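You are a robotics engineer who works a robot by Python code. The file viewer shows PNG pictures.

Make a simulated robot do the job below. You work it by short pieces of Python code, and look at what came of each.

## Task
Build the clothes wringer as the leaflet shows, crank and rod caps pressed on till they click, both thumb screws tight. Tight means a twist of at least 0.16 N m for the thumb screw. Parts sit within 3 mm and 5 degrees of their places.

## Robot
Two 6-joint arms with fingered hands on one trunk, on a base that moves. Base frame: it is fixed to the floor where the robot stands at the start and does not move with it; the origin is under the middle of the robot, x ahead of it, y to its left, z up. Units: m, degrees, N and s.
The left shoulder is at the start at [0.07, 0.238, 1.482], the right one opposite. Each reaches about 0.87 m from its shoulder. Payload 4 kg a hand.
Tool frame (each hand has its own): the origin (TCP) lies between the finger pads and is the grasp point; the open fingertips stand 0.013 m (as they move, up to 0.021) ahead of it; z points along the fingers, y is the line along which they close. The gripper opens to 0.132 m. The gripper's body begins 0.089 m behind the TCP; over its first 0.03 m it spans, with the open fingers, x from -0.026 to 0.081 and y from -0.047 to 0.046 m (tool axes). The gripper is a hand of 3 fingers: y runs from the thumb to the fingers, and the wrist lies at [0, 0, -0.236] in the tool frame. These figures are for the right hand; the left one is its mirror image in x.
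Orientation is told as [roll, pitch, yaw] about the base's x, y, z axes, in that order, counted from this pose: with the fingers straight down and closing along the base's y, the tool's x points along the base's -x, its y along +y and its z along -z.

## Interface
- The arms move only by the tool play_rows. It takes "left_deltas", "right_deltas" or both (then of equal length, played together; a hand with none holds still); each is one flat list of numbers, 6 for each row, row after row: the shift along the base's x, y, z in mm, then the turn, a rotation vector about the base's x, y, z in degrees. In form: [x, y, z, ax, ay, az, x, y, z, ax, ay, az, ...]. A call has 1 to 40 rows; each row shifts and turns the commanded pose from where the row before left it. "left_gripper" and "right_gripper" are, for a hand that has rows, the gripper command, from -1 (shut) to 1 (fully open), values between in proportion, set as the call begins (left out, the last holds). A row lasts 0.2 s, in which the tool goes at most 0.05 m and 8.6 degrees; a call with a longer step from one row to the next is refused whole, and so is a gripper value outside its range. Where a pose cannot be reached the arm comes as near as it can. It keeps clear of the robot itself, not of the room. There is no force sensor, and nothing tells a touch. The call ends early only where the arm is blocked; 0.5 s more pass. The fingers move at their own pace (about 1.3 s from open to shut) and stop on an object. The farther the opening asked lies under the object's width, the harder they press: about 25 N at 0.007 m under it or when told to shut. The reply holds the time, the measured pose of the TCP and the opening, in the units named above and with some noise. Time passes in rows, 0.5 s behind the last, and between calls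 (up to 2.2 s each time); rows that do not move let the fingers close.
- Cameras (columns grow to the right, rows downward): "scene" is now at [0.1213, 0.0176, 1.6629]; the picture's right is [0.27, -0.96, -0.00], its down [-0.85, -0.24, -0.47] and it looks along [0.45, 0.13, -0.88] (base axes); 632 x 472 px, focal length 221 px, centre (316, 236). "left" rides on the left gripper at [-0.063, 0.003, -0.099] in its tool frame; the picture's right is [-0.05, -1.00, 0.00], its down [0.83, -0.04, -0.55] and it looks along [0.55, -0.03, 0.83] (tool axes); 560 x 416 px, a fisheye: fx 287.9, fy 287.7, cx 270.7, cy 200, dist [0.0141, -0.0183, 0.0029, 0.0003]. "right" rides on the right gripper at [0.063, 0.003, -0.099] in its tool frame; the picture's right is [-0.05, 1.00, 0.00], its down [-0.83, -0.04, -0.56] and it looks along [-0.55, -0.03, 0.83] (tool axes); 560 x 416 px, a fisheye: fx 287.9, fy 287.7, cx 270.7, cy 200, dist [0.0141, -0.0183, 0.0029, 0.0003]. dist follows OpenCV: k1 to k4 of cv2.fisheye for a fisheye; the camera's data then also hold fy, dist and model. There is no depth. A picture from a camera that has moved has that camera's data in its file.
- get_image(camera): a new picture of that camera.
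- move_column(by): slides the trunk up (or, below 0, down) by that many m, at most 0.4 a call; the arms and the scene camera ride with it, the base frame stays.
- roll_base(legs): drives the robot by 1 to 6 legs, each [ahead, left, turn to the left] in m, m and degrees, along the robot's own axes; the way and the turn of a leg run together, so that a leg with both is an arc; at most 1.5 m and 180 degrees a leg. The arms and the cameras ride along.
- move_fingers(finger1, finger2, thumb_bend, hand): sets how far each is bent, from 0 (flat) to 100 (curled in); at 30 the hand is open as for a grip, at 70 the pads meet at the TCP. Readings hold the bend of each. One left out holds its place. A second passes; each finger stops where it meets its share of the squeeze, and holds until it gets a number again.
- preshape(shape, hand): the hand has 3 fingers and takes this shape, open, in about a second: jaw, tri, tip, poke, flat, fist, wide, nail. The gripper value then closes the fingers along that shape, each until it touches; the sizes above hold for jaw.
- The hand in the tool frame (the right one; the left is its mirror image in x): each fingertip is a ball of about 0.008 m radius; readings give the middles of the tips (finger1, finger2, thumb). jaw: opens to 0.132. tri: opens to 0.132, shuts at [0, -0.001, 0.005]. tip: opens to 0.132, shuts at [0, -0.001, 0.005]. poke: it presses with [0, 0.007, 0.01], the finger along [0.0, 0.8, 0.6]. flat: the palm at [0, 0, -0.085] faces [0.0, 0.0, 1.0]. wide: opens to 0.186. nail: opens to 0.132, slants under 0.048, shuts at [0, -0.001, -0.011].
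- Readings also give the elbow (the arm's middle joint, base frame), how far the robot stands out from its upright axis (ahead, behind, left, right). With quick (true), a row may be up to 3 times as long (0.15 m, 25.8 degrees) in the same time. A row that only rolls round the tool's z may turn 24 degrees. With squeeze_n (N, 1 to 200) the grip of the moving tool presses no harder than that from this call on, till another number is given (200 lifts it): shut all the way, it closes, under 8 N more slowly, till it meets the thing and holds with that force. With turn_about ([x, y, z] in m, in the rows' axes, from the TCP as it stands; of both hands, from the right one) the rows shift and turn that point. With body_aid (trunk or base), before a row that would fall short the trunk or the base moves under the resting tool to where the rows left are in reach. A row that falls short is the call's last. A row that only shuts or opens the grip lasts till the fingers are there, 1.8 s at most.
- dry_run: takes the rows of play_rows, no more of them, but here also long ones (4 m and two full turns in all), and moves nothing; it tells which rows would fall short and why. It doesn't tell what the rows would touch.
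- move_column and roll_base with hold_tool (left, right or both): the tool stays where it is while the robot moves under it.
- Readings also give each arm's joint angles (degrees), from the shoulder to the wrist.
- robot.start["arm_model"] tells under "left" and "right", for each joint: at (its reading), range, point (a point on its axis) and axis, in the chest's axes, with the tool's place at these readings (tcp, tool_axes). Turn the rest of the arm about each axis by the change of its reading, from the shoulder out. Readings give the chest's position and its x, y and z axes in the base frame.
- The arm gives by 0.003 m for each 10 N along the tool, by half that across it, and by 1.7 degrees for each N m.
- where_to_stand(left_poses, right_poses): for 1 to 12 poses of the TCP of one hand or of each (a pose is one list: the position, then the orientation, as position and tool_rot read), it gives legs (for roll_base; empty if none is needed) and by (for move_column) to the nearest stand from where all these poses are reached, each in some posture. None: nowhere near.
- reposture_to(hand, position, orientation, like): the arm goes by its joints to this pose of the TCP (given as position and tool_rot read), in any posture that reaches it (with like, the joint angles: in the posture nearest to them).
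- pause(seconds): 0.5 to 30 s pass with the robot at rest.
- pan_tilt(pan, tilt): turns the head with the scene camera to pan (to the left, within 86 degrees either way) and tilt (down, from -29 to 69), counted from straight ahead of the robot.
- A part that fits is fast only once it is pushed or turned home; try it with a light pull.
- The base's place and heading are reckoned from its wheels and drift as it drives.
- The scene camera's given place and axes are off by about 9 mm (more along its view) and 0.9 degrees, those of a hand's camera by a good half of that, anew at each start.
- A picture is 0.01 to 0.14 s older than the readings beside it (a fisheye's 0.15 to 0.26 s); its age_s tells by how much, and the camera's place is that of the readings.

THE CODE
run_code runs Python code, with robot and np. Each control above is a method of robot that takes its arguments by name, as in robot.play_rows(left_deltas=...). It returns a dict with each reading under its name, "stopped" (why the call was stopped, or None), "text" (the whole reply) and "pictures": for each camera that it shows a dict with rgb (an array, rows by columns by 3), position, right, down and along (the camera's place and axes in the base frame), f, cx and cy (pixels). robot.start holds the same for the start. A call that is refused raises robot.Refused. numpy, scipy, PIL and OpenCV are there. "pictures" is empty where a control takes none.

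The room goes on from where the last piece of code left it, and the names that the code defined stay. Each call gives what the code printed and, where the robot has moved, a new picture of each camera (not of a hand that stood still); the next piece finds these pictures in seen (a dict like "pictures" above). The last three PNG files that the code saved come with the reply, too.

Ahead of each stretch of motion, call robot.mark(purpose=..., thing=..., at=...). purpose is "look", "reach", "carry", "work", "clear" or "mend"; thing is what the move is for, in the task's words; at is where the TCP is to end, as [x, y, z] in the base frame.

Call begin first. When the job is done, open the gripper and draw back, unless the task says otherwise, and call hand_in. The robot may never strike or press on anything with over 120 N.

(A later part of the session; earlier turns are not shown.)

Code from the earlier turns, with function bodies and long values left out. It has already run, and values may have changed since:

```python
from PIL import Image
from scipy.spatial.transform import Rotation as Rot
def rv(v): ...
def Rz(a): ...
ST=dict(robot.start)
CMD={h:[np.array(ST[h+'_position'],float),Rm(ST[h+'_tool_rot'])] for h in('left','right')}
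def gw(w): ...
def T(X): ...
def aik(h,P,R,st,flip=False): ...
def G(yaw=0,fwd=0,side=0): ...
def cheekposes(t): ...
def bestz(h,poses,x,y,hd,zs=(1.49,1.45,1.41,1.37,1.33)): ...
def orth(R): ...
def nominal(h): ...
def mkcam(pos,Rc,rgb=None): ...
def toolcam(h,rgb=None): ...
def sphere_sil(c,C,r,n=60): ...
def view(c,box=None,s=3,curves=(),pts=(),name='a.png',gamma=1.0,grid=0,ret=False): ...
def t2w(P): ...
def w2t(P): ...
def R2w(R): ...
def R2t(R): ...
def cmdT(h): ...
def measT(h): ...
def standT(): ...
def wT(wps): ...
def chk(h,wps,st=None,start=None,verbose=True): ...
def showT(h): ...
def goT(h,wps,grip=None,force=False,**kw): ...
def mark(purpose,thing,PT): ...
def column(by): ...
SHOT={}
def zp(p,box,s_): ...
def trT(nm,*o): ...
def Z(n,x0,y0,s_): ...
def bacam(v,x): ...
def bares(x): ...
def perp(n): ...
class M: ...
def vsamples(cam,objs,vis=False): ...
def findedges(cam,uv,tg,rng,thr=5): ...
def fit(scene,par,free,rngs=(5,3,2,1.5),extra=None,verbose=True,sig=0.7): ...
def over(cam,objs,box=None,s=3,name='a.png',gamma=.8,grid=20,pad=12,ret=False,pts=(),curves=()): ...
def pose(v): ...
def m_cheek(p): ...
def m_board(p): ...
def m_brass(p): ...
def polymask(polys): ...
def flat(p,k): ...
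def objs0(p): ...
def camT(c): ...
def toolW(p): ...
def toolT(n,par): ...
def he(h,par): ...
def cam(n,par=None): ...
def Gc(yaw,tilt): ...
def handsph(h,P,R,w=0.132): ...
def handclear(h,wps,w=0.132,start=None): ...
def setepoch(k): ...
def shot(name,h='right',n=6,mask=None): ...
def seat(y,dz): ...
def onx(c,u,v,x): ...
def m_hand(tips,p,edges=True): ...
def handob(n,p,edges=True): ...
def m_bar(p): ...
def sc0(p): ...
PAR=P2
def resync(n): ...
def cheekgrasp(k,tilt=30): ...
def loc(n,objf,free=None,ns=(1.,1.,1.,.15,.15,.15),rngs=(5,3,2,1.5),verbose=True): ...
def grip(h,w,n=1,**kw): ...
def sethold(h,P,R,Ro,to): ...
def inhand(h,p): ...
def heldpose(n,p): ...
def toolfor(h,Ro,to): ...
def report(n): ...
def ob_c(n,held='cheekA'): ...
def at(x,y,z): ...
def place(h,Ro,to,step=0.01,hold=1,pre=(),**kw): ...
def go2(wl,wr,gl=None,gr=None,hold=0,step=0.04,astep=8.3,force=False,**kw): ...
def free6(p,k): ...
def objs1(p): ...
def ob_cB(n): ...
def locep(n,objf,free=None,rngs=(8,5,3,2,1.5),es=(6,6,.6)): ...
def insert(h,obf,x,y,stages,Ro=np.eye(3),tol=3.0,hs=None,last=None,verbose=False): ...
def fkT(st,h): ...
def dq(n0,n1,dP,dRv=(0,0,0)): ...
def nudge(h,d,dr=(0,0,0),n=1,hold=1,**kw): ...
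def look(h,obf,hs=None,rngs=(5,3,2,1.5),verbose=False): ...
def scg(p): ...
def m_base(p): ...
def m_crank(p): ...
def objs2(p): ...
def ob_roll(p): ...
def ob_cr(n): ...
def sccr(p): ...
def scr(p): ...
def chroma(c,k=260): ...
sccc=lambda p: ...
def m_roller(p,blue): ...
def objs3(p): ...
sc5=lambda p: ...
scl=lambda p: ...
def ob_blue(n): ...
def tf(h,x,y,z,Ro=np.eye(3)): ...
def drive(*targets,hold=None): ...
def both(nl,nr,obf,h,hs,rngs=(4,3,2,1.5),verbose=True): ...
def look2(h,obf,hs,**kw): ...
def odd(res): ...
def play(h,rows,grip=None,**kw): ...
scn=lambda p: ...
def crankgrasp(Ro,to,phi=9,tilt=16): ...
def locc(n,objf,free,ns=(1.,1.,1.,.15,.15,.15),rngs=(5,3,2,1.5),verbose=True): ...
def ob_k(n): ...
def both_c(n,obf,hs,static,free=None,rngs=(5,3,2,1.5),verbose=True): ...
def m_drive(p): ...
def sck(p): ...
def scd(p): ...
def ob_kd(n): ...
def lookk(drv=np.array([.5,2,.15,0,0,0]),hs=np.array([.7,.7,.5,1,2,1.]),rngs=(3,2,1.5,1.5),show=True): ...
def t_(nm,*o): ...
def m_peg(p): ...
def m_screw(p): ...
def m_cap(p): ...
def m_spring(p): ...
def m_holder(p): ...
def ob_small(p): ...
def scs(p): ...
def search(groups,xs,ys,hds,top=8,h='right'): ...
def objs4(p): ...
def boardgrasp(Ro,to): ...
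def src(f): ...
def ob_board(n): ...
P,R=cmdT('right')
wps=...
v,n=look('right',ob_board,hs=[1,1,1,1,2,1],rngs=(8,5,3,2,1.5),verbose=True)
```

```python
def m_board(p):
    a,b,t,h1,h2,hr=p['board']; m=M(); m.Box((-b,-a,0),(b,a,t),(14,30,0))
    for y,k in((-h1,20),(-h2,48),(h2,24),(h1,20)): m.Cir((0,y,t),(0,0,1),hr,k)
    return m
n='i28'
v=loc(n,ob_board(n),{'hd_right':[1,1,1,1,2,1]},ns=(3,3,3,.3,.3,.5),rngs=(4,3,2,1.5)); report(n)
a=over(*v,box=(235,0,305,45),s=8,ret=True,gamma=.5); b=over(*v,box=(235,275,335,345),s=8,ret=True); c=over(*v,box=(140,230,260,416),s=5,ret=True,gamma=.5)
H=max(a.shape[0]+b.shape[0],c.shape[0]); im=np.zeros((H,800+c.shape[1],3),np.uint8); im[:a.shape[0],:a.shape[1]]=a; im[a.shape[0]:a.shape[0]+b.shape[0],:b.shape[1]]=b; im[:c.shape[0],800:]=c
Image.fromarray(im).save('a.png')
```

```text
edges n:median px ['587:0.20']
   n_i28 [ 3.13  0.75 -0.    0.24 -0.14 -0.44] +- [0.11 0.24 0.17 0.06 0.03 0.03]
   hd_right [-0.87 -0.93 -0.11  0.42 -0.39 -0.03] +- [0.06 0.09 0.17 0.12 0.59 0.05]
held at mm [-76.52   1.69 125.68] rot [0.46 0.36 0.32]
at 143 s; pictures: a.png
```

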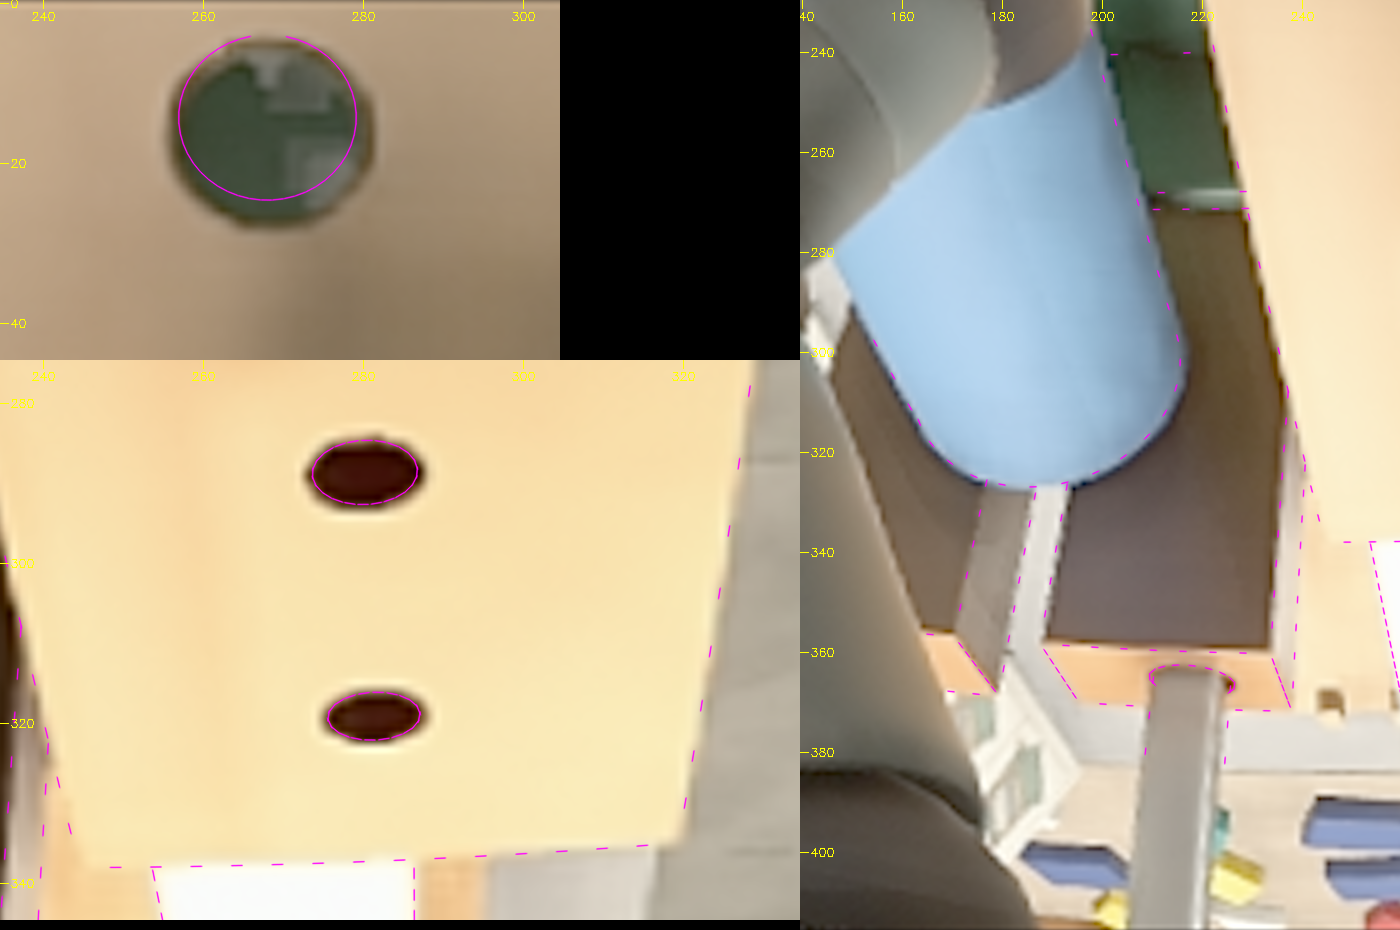

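```python
n='i28'; PAR['board'][5]=4.15; PAR['hd_right'][1]=-0.3
v=loc(n,ob_board(n),{'hd_right':[1,1,1,1,2,1],'board':[.3,0,0,.3,.3,.5]},ns=(3,3,3,.3,.3,.5),rngs=(4,3,2,1.5)); report(n)
def only(obf,idx): return lambda p:[o if i in idx else o[:3]+(False,) for i,o in enumerate(obf(p))]
sv={k:np.copy(x) for k,x in PAR.items()}
v2=loc(n,only(ob_board(n),[0,2,3,7]),{'hd_right':[1,1,1,1,2,1]},ns=(3,3,3,.15,.15,.3),rngs=(3,2,1.5)); report(n)
v=v2
a=over(*v,box=(235,0,305,45),s=8,ret=True,gamma=.5); b=over(*v,box=(235,275,335,345),s=8,ret=True); c=over(*v,box=(140,230,260,416),s=5,ret=True,gamma=.5)
H=max(a.shape[0]+b.shape[0],c.shape[0]); im=np.zeros((H,800+c.shape[1],3),np.uint8); im[:a.shape[0],:a.shape[1]]=a; im[a.shape[0]:a.shape[0]+b.shape[0],:b.shape[1]]=b; im[:c.shape[0],800:]=c
Image.fromarray(im).save('a.png')
```

```text
edges n:median px ['606:0.16']
   n_i28 [ 3.14  0.73 -0.01  0.24 -0.14 -0.44] +- [0.11 0.24 0.17 0.06 0.03 0.03]
   hd_right [-0.89 -0.27 -0.06  0.21 -0.66 -0.07] +- [0.07 0.14 0.2  0.13 0.51 0.04]
   board [124.58  26.74   9.24  99.73  67.22   4.3 ] +- [0.27 0.   0.   0.23 0.14 0.04]
held at mm [-76.54   2.34 125.72] rot [0.25 0.09 0.29]
edges n:median px ['290:0.19']
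   n_i28 [ 3.65  1.58 -0.14  0.18 -0.03 -0.35] +- [0.22 0.68 0.39 0.12 0.13 0.08]
   hd_right [-0.89 -0.27 -0.06  0.21 -0.73 -0.06] +- [0.07 0.05 0.17 0.11 0.5  0.04]
held at mm [-76.04   3.17 125.59] rot [0.18 0.13 0.38]
at 143 s; pictures: a.png
```

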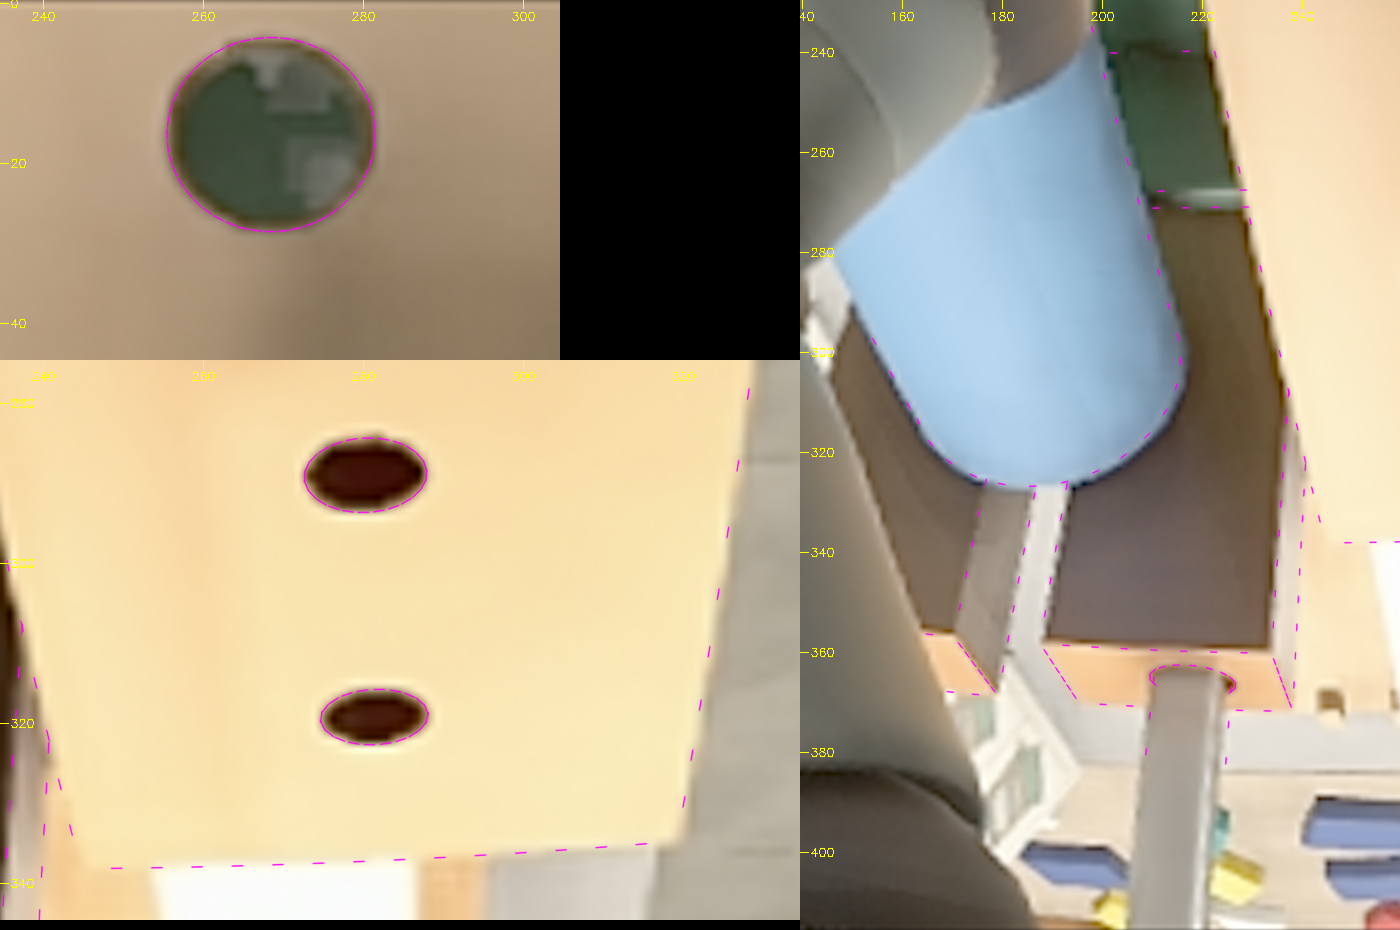

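```python
PAR.update(sv); PAR['board'][5]=4.25
nudge('right',(-1.3,-1.9,-3.5),(-0.2,0,-0.3),n=1,hold=2)
v,n=look('right',ob_board,hs=[.5,.5,.5,.5,1,.5]); print(PAR['n_'+n])
```

```text
right T pos [-0.0808 -0.0014  0.9165] err mm [-1.3  1.1  0.7] deg [0.2 0.2 0.6] w 0.0498 bend [56.0, 55.0, 55.0] q [-15.9, 23.7, 0.0, 113.0, 23.6, -95.8, -118.4] t 143.6
held at mm [-77.62  -0.11 121.55] rot [ 0.12  0.31 -0.21]
    i29 slip [-0.   0.   0.  -0.1  0.2 -0. ] tool-cmd [ 1.7  2.  -0.8]
[ 3.0098  1.2185 -0.9614  0.1044 -0.0734 -0.409 ]
at 144 s; pictures: scene, right
```

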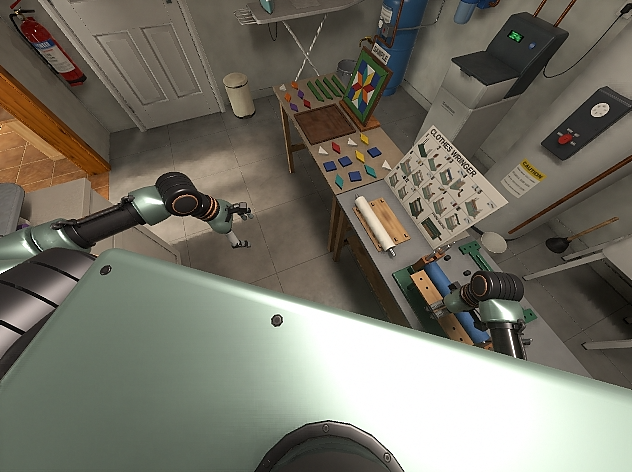

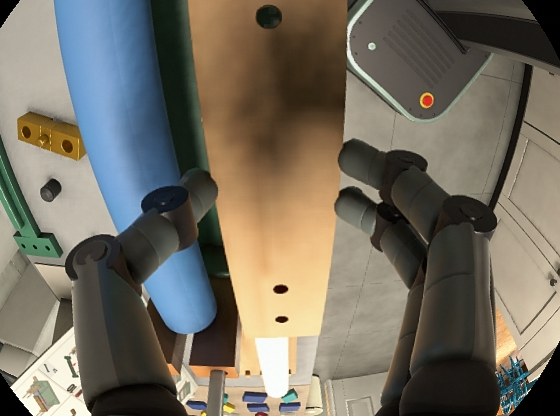

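```python
nudge('right',(-0.2,0,-6.5),(0,0,0.1),n=3,hold=1)
v,n=look('right',ob_board,hs=[2,2,2,3,3,2],rngs=(8,5,3,2,1.5)); over(*v,box=(0,0,560,416),s=2)
```

```text
right T pos [-0.0807 -0.002   0.9093] err mm [-1.   0.5  0. ] deg [0.1 0.4 0.5] w 0.0497 bend [56.0, 55.0, 55.0] q [-15.8, 22.8, 0.0, 111.7, 22.8, -95.0, -119.2] t 144.6
held at mm [-77.51  -0.24 114.7 ] rot [-0.3   1.21 -0.11]
    i30 slip [ 0.6 -0.3 -0.1 -0.4  0.9  0.1] tool-cmd [ 1.4  2.1 -1. ]
at 145 s; pictures: scene, right, a.png
```

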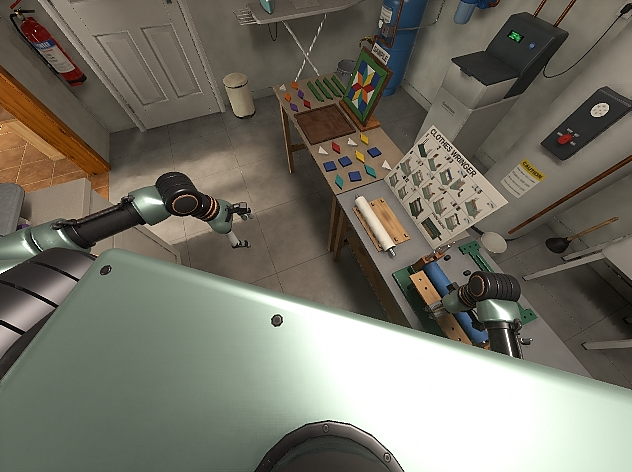

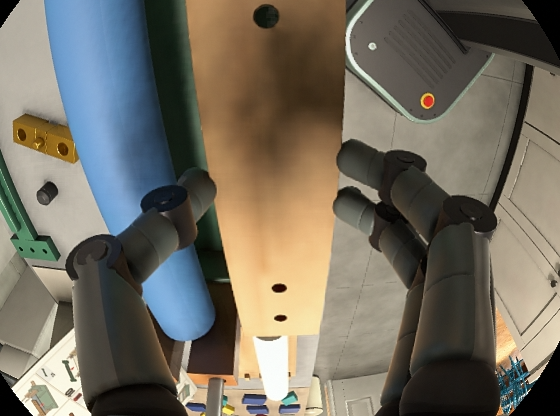

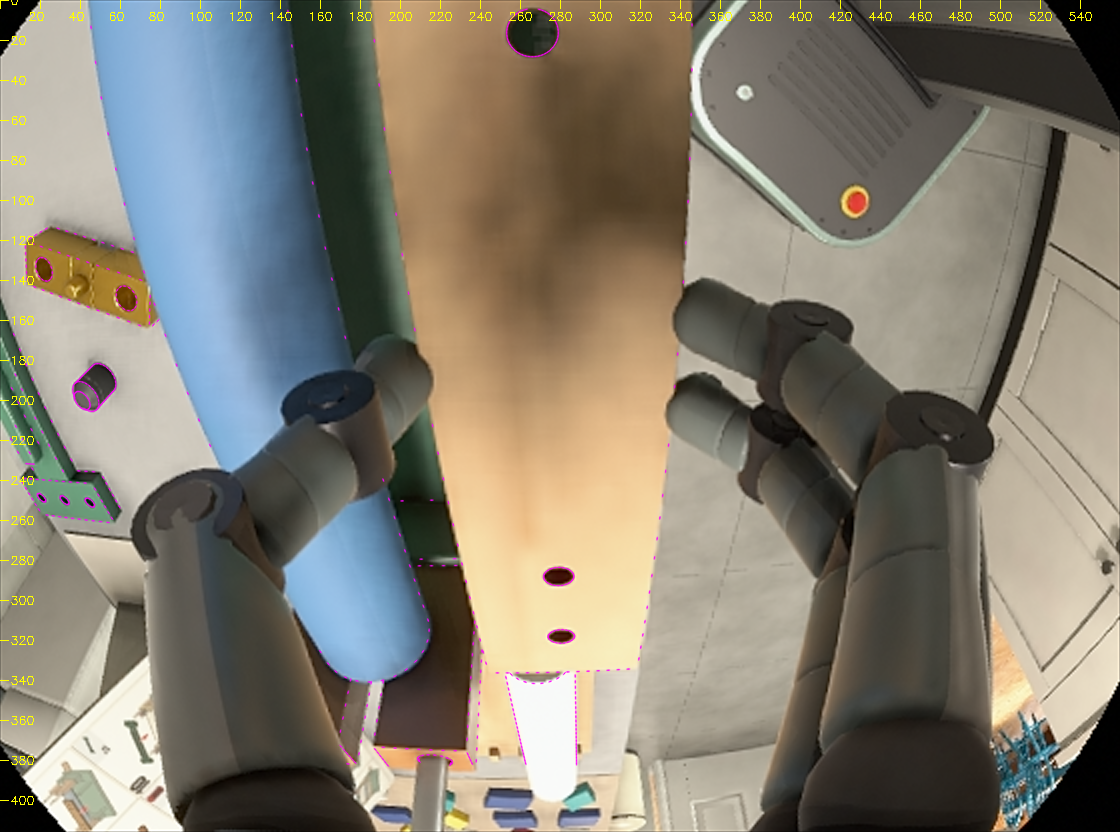

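```python
nudge('right',(0.2,0,-7.3),n=3,hold=1)
v,n=look('right',ob_board,hs=[2,2,3,3,3,2],rngs=(8,5,3,2,1.5)); over(*v,box=(140,200,420,416),s=4)
```

```text
right T pos [-0.0808 -0.0023  0.9029] err mm [-1.3  0.2  0.9] deg [0.2 0.4 0.5] w 0.0496 bend [56.0, 55.0, 55.0] q [-15.8, 22.5, 0.0, 110.5, 22.4, -93.9, -119.8] t 145.4
held at mm [-76.56  -0.38 109.35] rot [-0.11  1.17  0.  ]
    i31 slip [-0.1  0.1 -0.2  0.1 -0.1  0.1] tool-cmd [2.2 1.9 1.1]
at 145 s; pictures: scene, right, a.png
```

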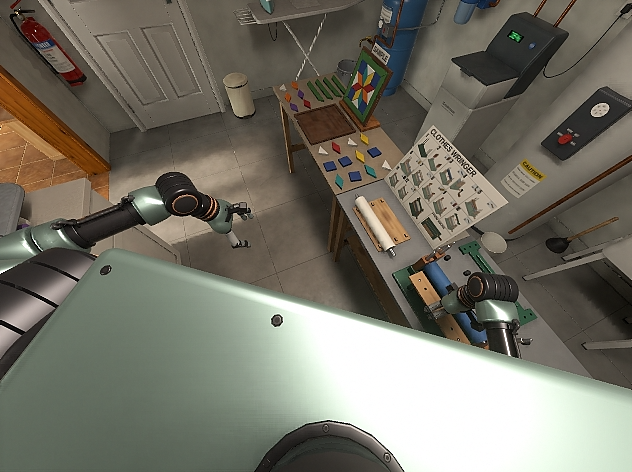

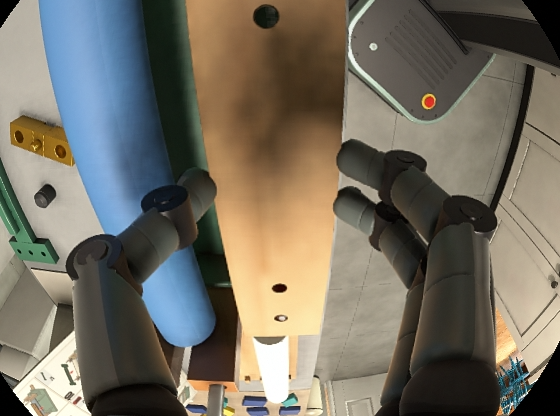

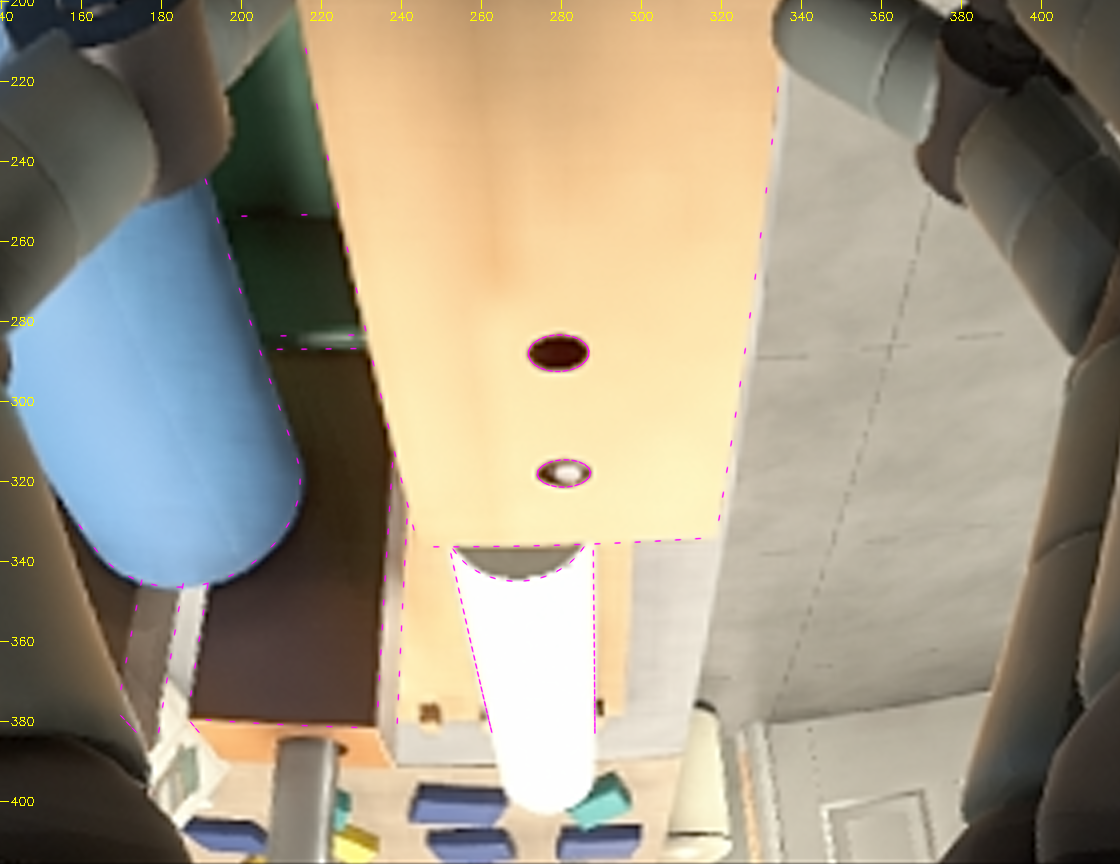

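```python
nudge('right',(0,0,-1.8),n=1,hold=1)
v,n=look('right',ob_board,hs=[2,2,3,3,3,2],rngs=(8,5,3,2,1.5)); over(*v,box=(140,200,420,416),s=4)
print(list(SHOT.keys()))
```

```text
right T pos [-0.0809 -0.0023  0.9024] err mm [-1.4  0.2  2.2] deg [0.2 0.1 0.5] w 0.0496 bend [56.0, 55.0, 55.0] q [-15.9, 22.4, 0.0, 110.4, 22.2, -93.7, -119.9] t 145.9
held at mm [-76.48  -0.27 107.36] rot [0.21 0.91 0.09]
    i32 slip [-0.   0.1  0.2  0.3 -0.2  0.1] tool-cmd [2.3 2.  0.8]
['L0', 'R0', 'L1', 'R1', 'Ls', 'cA1', 'cA2', 'L2', 'cA3', 'L3', 'cA4', 'cA5', 'cA6', 'cA7', 'cA8', 'cA9', 'cA10', 'cA11', 'cA12', 'cB0', 'cB1', 'L4', 'cB2', 'cB3', 'cB4', 'cB5', 'i1', 'i2', 'i3', 'i4', 'i5', 'i6', 'i7', 'i8', 'i9', 'i10', 'cB6', 'L5', 'R5', 'L6', 'i11', 'i12', 'R6', 'L7', 'i13', 'l14', 'r14', 'l15', 'r15', 'l16', 'r16', 'L8', 'R8', 'L9', 'R9', 'k1', 'k2', 'k3', 'k4', 'k17', 'k18', 'k19', 'k20', 'k21', 'k22', 'k23', 'k24', 'b1', 'b2', 'i23', 'i24', 'b3', 'i25', 'i26', 'i27', 'i28', 'i29', 'i30', 'i31', 'i32']
at 146 s; pictures: scene, a.png
```

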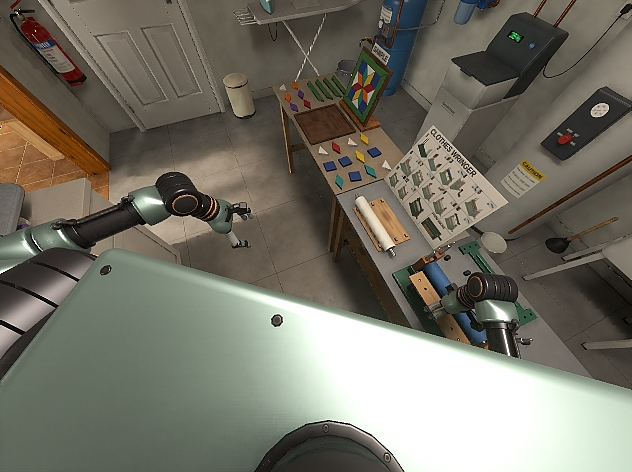

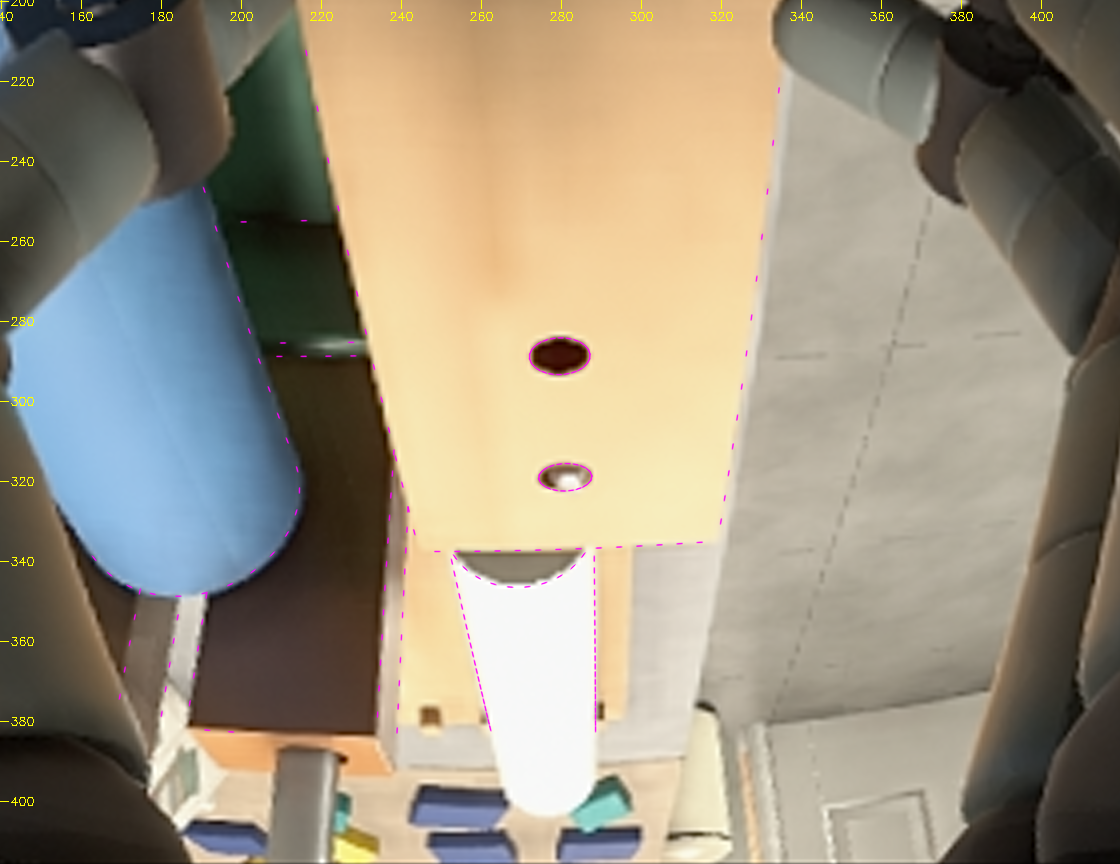

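```python
st=list(standT()); st[3]=1.492
def peggrasp(k,R,h=17.): 
    c=at(*PAR[k][:2],PAR[k][2]+h); return c-R@np.array([0,0.0024,0.005]),R
for k in('peg1','peg2'):
    for yaw in(0,10,20,30,45,-150,-160,180):
        P,R=peggrasp(k,G(yaw)); print(k,yaw,[np.round(aik('right',P+[0,0,dz],R,st)[1],1) for dz in(0,0.05,0.1)],np.round(aik('right',P,R,st)[0]))
for y in(67,-67):
    for yaw in(0,20,30,45,60,90):
        P=at(-77,y,139); R=G(yaw); print(y,yaw,[np.round(aik('right',P+[0,0,dz],R,st)[1],1) for dz in(0,0.03)],np.round(aik('right',P,R,st)[0]))
```

```text
peg1 0 [np.float64(32.7), np.float64(22.2), np.float64(3.7)] [-24.  47.  58.  65. -48. -69.]
peg1 10 [np.float64(32.7), np.float64(22.2), np.float64(3.8)] [-24.  47.  58.  65. -48. -79.]
peg1 20 [np.float64(32.7), np.float64(22.2), np.float64(3.9)] [-24.  47.  58.  65. -48. -89.]
peg1 30 [np.float64(32.7), np.float64(22.3), np.float64(4.0)] [ -24.   47.   58.   65.  -48. -100.]
peg1 45 [np.float64(32.7), np.float64(22.3), np.float64(4.1)] [ -24.   47.   57.   65.  -48. -115.]
peg1 -150 [np.float64(32.9), np.float64(22.4), np.float64(3.9)] [-24.  47.  59.  65. -48.  82.]
peg1 -160 [np.float64(32.9), np.float64(22.4), np.float64(4.0)] [-24.  47.  59.  65. -48.  92.]
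peg1 180 [np.float64(32.9), np.float64(22.5), np.float64(4.2)] [-24.  47.  58.  65. -48. 111.]
peg2 0 [np.float64(30.8), np.float64(18.1), np.float64(-1.6)] [-35.  48.  70.  62. -43. -59.]
peg2 10 [np.float64(30.9), np.float64(18.2), np.float64(-1.6)] [-35.  48.  70.  62. -43. -69.]
peg2 20 [np.float64(31.0), np.float64(18.2), np.float64(-1.6)] [-35.  48.  70.  62. -43. -79.]
peg2 30 [np.float64(31.1), np.float64(18.3), np.float64(-1.6)] [-35.  48.  70.  62. -43. -89.]
peg2 45 [np.float64(31.2), np.float64(18.5), np.float64(-1.6)] [ -35.   48.   70.   62.  -43. -104.]
peg2 -150 [np.float64(31.0), np.float64(18.4), np.float64(-1.6)] [-35.  48.  71.  61. -44.  92.]
peg2 -160 [np.float64(31.0), np.float64(18.5), np.float64(-1.5)] [-35.  48.  71.  61. -44. 102.]
peg2 180 [np.float64(31.2), np.float64(18.7), np.float64(-1.5)] [-35.  48.  71.  61. -44. 122.]
67 0 [np.float64(14.4), np.float64(15.4)] [ -5.   9.  97.   9. -92. -36.]
67 20 [np.float64(14.4), np.float64(15.4)] [ -5.   9.  97.   9. -92. -56.]
67 30 [np.float64(14.4), np.float64(15.4)] [ -5.   9.  97.   9. -92. -66.]
67 45 [np.float64(14.4), np.float64(15.4)] [ -5.   9.  97.   9. -92. -81.]
67 60 [np.float64(14.4), np.float64(15.4)] [ -5.   9.  97.   9. -92. -96.]
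67 90 [np.float64(14.4), np.float64(15.4)] [  -5.    9.   97.    9.  -92. -126.]
-67 0 [np.float64(34.9), np.float64(29.6)] [-26.  32. 109.  29. -80. -27.]
-67 20 [np.float64(34.9), np.float64(29.6)] [-26.  32. 109.  29. -80. -47.]
-67 30 [np.float64(34.9), np.float64(29.6)] [-26.  32. 109.  29. -80. -57.]
-67 45 [np.float64(34.9), np.float64(29.6)] [-26.  32. 109.  29. -80. -72.]
-67 60 [np.float64(34.9), np.float64(29.6)] [-26.  32. 109.  29. -80. -87.]
-67 90 [np.float64(34.9), np.float64(29.6)] [ -26.   32.  109.   29.  -80. -117.]
at 146 s; pictures: none, as the robot has not moved
```

```python
P0,R0_=cmdT('right'); start=(P0+[0,0,0.049],R0_)
Pg,Rg=peggrasp('peg1',G(10))
rear=[(at(0,-15,185),G(75,5)),(at(85,-70,175),G(55,12,-8)),(at(105,-160,150),G(35,12,-10)),(at(90,-245,120),G(20,6,-5)),(Pg+[0,0,0.045],Rg)]
front=[(at(-100,-70,175),G(70,0,-5)),(at(-115,-150,160),G(50,5,-12)),(at(-90,-235,135),G(30,12,-15)),(at(-10,-280,112),G(15,10,-10)),(Pg+[0,0,0.045],Rg)]
for w in(rear,front):
    chk('right',w,st,start); handclear('right',w,0.04,start)
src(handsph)
```

```text
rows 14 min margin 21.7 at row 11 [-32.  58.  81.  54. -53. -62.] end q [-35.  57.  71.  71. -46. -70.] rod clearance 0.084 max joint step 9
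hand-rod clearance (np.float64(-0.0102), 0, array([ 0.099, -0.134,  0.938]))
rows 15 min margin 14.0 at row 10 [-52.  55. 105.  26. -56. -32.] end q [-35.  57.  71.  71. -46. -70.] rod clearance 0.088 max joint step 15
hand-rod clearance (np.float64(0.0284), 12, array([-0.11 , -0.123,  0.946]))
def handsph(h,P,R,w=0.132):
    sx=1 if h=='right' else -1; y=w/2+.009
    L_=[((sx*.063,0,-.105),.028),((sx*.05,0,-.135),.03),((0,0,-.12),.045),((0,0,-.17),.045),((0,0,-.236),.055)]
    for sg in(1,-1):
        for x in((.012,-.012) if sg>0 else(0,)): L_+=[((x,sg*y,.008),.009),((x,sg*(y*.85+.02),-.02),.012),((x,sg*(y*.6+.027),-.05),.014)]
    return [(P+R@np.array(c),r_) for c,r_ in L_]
at 146 s; pictures: none, as the robot has not moved
```

```python
mark('clear','wooden board',cmdT('right')[0]+[0,0,0.049])
res=play('right',[[0]*6],gw(0.063))
column(0.049)
PAR['brd']=np.array([-77.2,-0.2,107.3,0,0,0])
def objs5(p):
    o=objs4(p); o[3]=(o[3][0],*free6(p,'brd')); return o
shot('b4','right'); v=loc('b4',objs5,{'brd':[1,1,2,1,1,.5]},ns=(3,3,3,.3,.3,.5)); over(*v,box=(0,0,560,416),s=2)
```

```text
column 0.049 0.048999999999999995
left T pos [-0.5615  0.4165  1.0983] err mm [-3.4 -0.6 -0.7] deg [ 0.2 -0.5  0. ] w 0.0732 bend [48.0, 48.0, 48.0] q [-25.3, 69.2, 0.0, 129.8, 62.1, -62.7, 56.4] t 148.9
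right T pos [-0.0795 -0.0021  0.9497] err mm [-0.   0.3  0.5] deg [0.2 0.2 0.4] w 0.0625 bend [51.0, 51.0, 51.0] q [-15.8, 22.4, 0.0, 109.9, 22.3, -93.4, -120.0] t 148.9
edges n:median px ['781:0.20']
   n_b4 [ 3.62  1.04 -1.52  0.14 -0.09 -0.44] +- [0.1  0.23 0.17 0.06 0.03 0.03]
   brd [-76.47   0.05 107.77  -0.11  -0.36   0.02] +- [0.13 0.2  0.34 0.19 0.58 0.06]
at 149 s; pictures: scene, right, left, a.png
```

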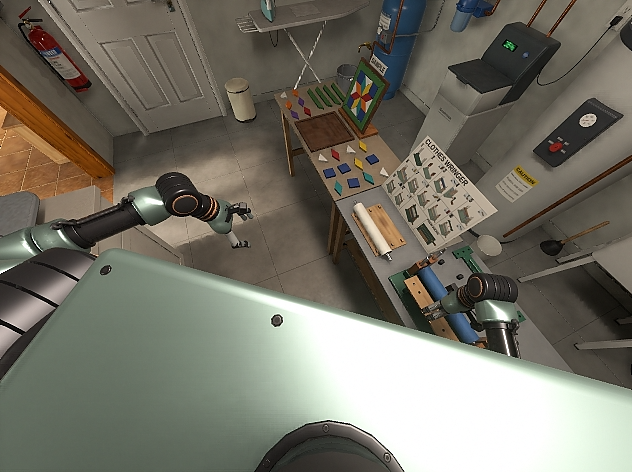

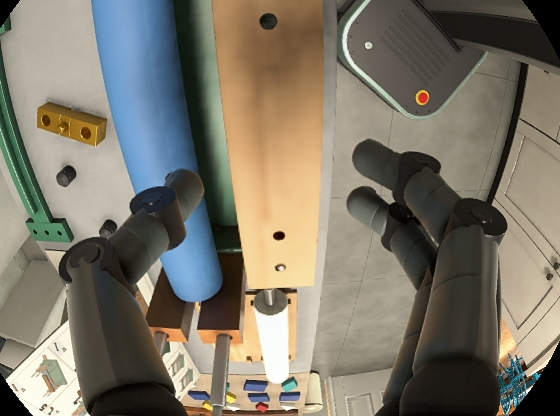

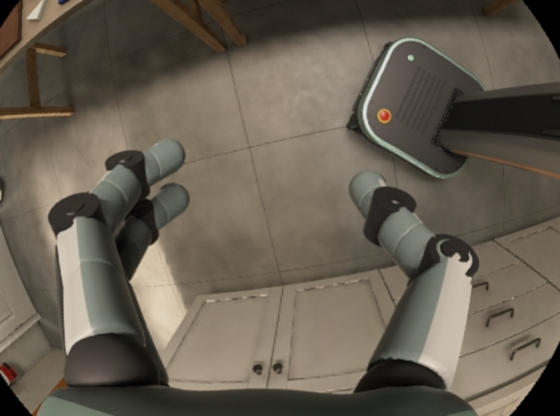

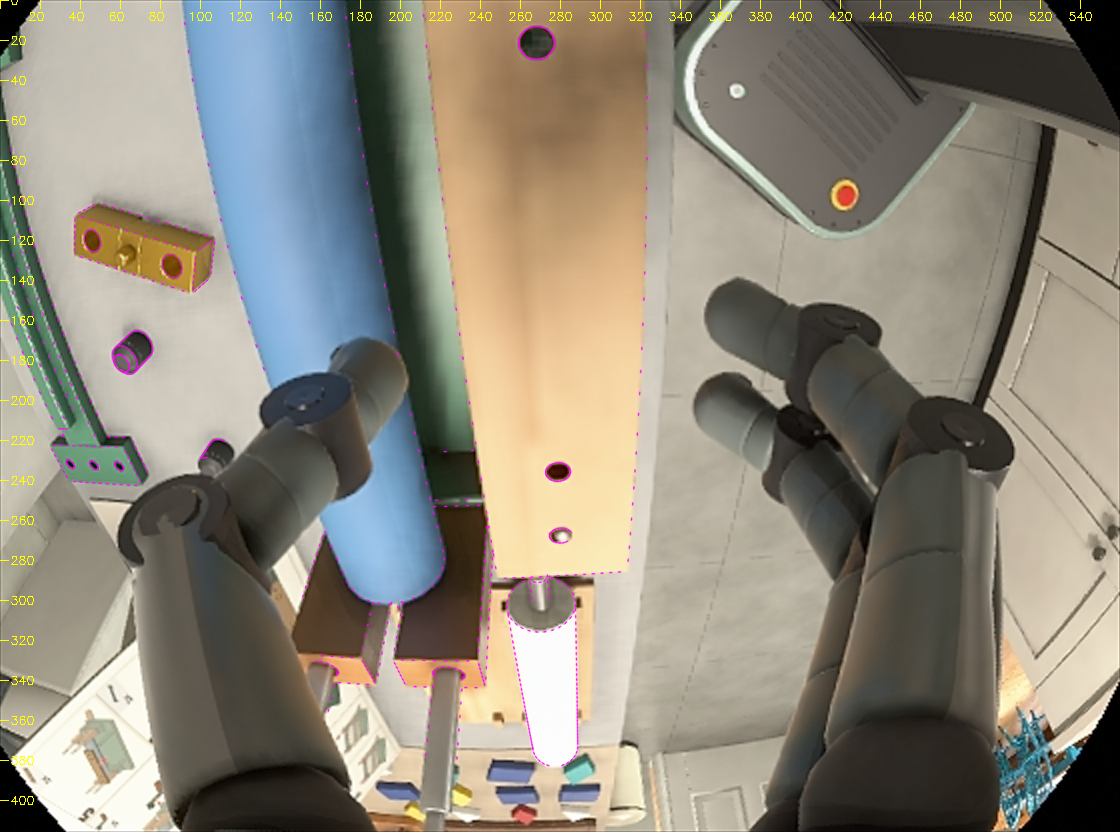

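```python
e=PAR['ep6']; xy=(Rz(-0.45)@[e[0],e[1],0])[:2]+[2.7,1.3]; PAR['ep6']=np.array([xy[0],xy[1],e[2]-0.45]); setepoch(6)
Pg,Rg=peggrasp('peg1',G(10))
front=[(at(-100,-70,175),G(70,0,-5)),(at(-115,-150,160),G(50,5,-12)),(at(-90,-235,135),G(30,12,-15)),(at(-10,-280,112),G(15,10,-10)),(Pg+[-0.006,0,0.045],G(10,2,-2)),(Pg+[0,0,0.028],Rg,0.02)]
handclear('right',front,0.05)
mark('reach','yellow peg',Pg)
goT('right',front,grip=gw(0.038),step=0.048,hold=2)
shot('p1','right'); v=loc('p1',objs5,{'peg1':[2,2,1,0,0,0],'peg2':[2,2,1,0,0,0],'crankp':[0,1,0,0,5,0]},ns=(3,3,3,.3,.3,.5),rngs=(8,5,3,2,1.5)); over(*v,box=(0,0,560,416),s=2)
```

```text
hand-rod clearance (np.float64(0.0246), 12, array([-0.108, -0.11 ,  0.949]))
rows 15 min margin 13.5 at row 10 [-52.  56. 105.  26. -56. -32.] end q [-31.  53.  66.  69. -47. -74.] rod clearance 0.088 max joint step 19
right T pos [ 0.0616 -0.2924  0.8523] err mm [2.2 0.3 0.2] deg [ 0.1 -0.4  0.6] w 0.0379 bend [59.0, 59.0, 58.0] q [-31.8, 53.1, 0.0, 67.2, 68.6, -46.5, -73.4] t 152.5
edges n:median px ['663:0.22']
   n_p1 [-0.51  0.34 -0.7   0.02  0.15 -0.29] +- [0.07 0.07 0.1  0.03 0.04 0.02]
   peg1 [  58.94 -290.42   21.09    0.      0.      0.  ] +- [0.34 0.12 0.7  0.   0.   0.  ]
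   peg2 [   6.96 -291.27   20.44    0.      0.      0.  ] +- [0.13 0.15 0.8  0.   0.   0.  ]
   crankp [   0.62 -172.68   98.55   -0.16   96.4    -0.26] +- [0.   0.16 0.   0.   0.09 0.  ]
at 153 s; pictures: scene, right, a.png
```

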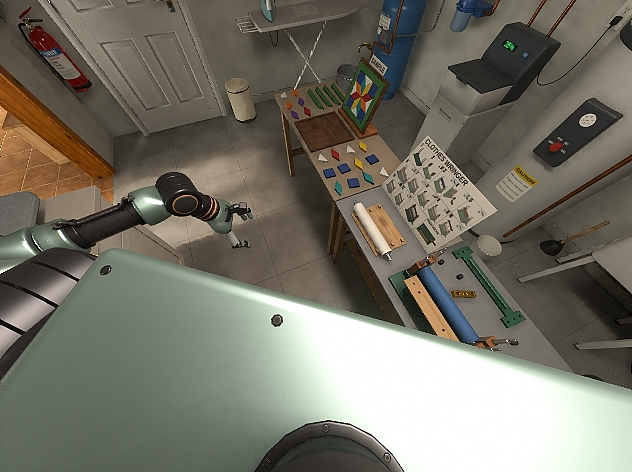

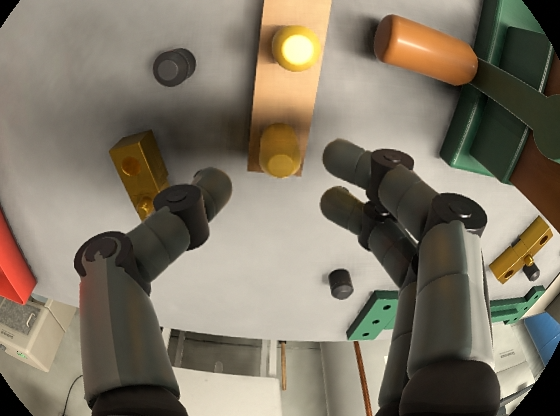

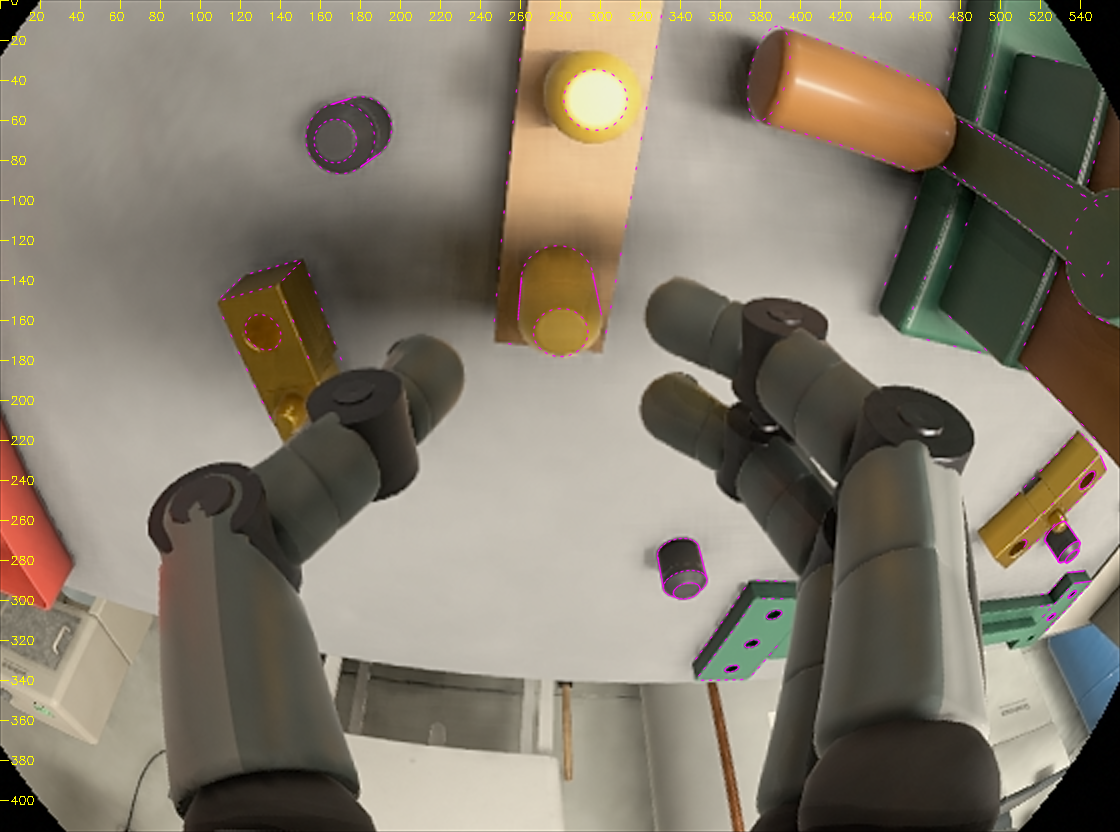

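```python
def softsync(n,k=0.6):
    p=SHOT[n]; h=p['hand']; P,R=toolT(n,PAR); d=t2w(P)-p['cmd'][0]; dr=Rot.from_matrix(R2w(R)@p['cmd'][1].T).as_rotvec()
    print('softsync',np.round(R2t(np.eye(3))@d*1000,1),np.round(np.degrees(dr),2)); CMD[h]=[CMD[h][0]+k*d,rv(np.degrees(dr))@CMD[h][1]]
def intool(n,X): P,R=toolT(n,PAR); return np.round(R.T@(X-P)*1000,1)
softsync('p1')
Pg,Rg=peggrasp('peg1',G(10))
goT('right',[(Pg+[0,0,0.012],Rg,0.016),(Pg,Rg,0.012)],hold=1)
shot('p2','right'); v=loc('p2',objs5,ns=(2,2,2,.2,.2,.4),rngs=(6,4,3,2,1.5)); over(*v,box=(140,0,420,280),s=3)
print(intool('p2',at(*PAR['peg1'][:2],38)))
```

```text
softsync [ 2.1  1.  -1.2] [ 0.13 -0.18  0.23]
rows 2 min margin 30.4 at row 0 [-27.  50.  62.  67. -48. -77.] end q [-24.  47.  58.  66. -48. -80.] rod clearance 0.102 max joint step 4
right T pos [ 0.0598 -0.2949  0.8244] err mm [ 0.4 -2.1  0.1] deg [ 0.1 -0.1  0.6] w 0.0379 bend [59.0, 59.0, 58.0] q [-25.2, 47.8, 0.0, 59.0, 65.9, -47.2, -79.7] t 153.3
edges n:median px ['607:0.23']
   n_p2 [-0.69  1.13  1.27 -0.07 -0.1  -0.18] +- [0.04 0.04 0.08 0.02 0.04 0.02]
[0.4 2.1 6.4]
at 153 s; pictures: scene, right, a.png
```

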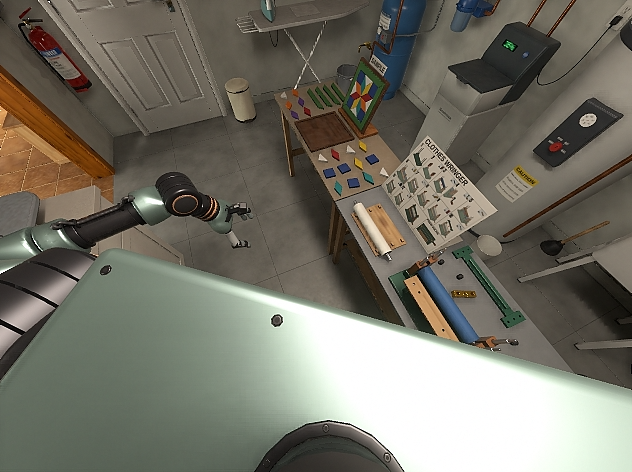

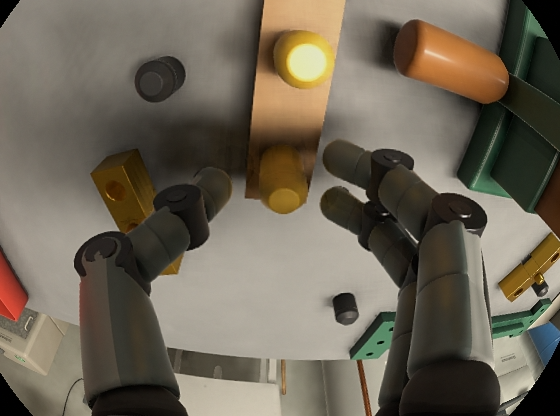

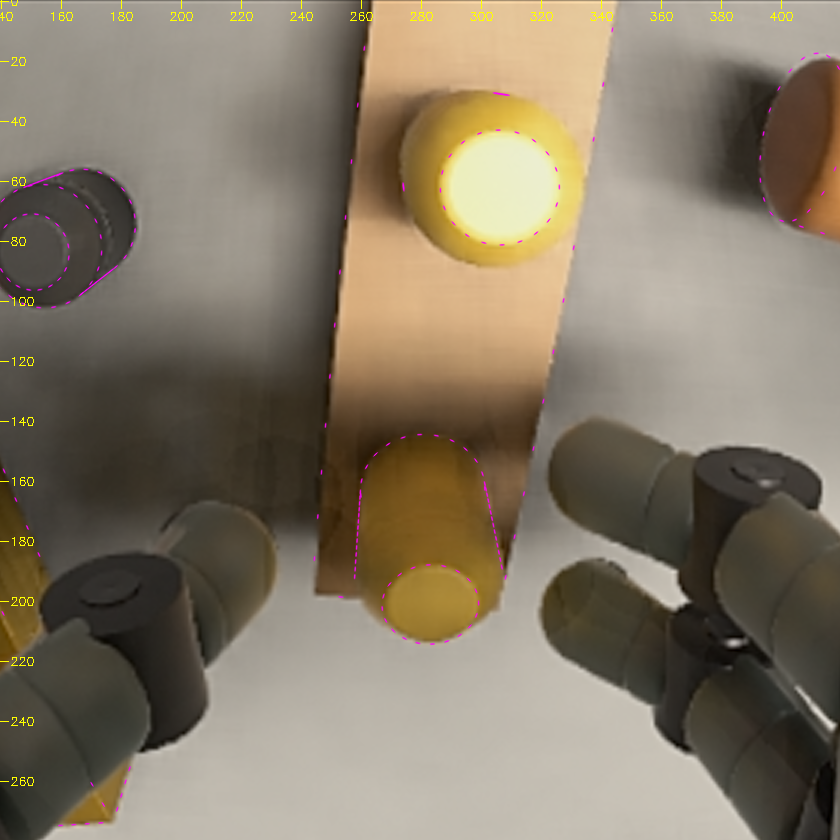

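```python
res=play('right',[[0]*6]*2,-1,squeeze_n=10); showT('right'); print(ST['right_fingertips'])
sethold('right',*toolT('p2',PAR),*free6(PAR,'peg1'))
def ob_idx(base,i):
    def obf(n):
        def f(p):
            o=base(p); o[i]=(o[i][0],*heldpose(n,p)); return o
        return f
    return obf
ob_p1=ob_idx(objs5,10)
P,R=cmdT('right'); mark('carry','yellow peg',tf('right',-76.5,67.3,117)[0])
goT('right',[(P+[0,0,0.018],R,0.009),(P+[0,0,0.04],R,0.022)],hold=1); print(ST['right_fingertips'])
v,n=look('right',ob_p1,hs=[1.5,1.5,1.5,3,3,0]); over(*v,box=(180,80,400,260),s=5)
```

```text
right T pos [ 0.0598 -0.2952  0.8246] err mm [ 0.4 -2.4  0.3] deg [ 0.1 -0.1  0.6] w 0.013 bend [68.0, 68.0, 65.0] q [-25.3, 47.8, 0.0, 59.2, 65.8, -47.1, -79.5] t 155.3
[[0.0118, 0.011, 0.0054], [-0.0121, 0.0122, 0.0048], [0.0005, -0.0154, 0.0026]]
rows 3 min margin 24.5 at row 2 [-34.  55.  70.  70. -46. -71.] end q [-34.  55.  70.  70. -46. -71.] rod clearance 0.104 max joint step 6
right T pos [ 0.0593 -0.2908  0.8641] err mm [-0.1  2.  -0.2] deg [0.2 0.2 0.5] w 0.013 bend [68.0, 68.0, 65.0] q [-35.0, 55.8, 0.0, 70.6, 70.5, -46.2, -71.0] t 157.0
[[0.0118, 0.011, 0.0054], [-0.0121, 0.0122, 0.0048], [0.0005, -0.0154, 0.0026]]
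held at mm [  58.87 -290.75   59.55] rot [-0.25  1.1   0.04]
    i33 slip [ 1.1 -0.8  0.8 -0.1  0.8  0. ] tool-cmd [-0.6  0.9 -1.1]
at 157 s; pictures: scene, right, a.png
```

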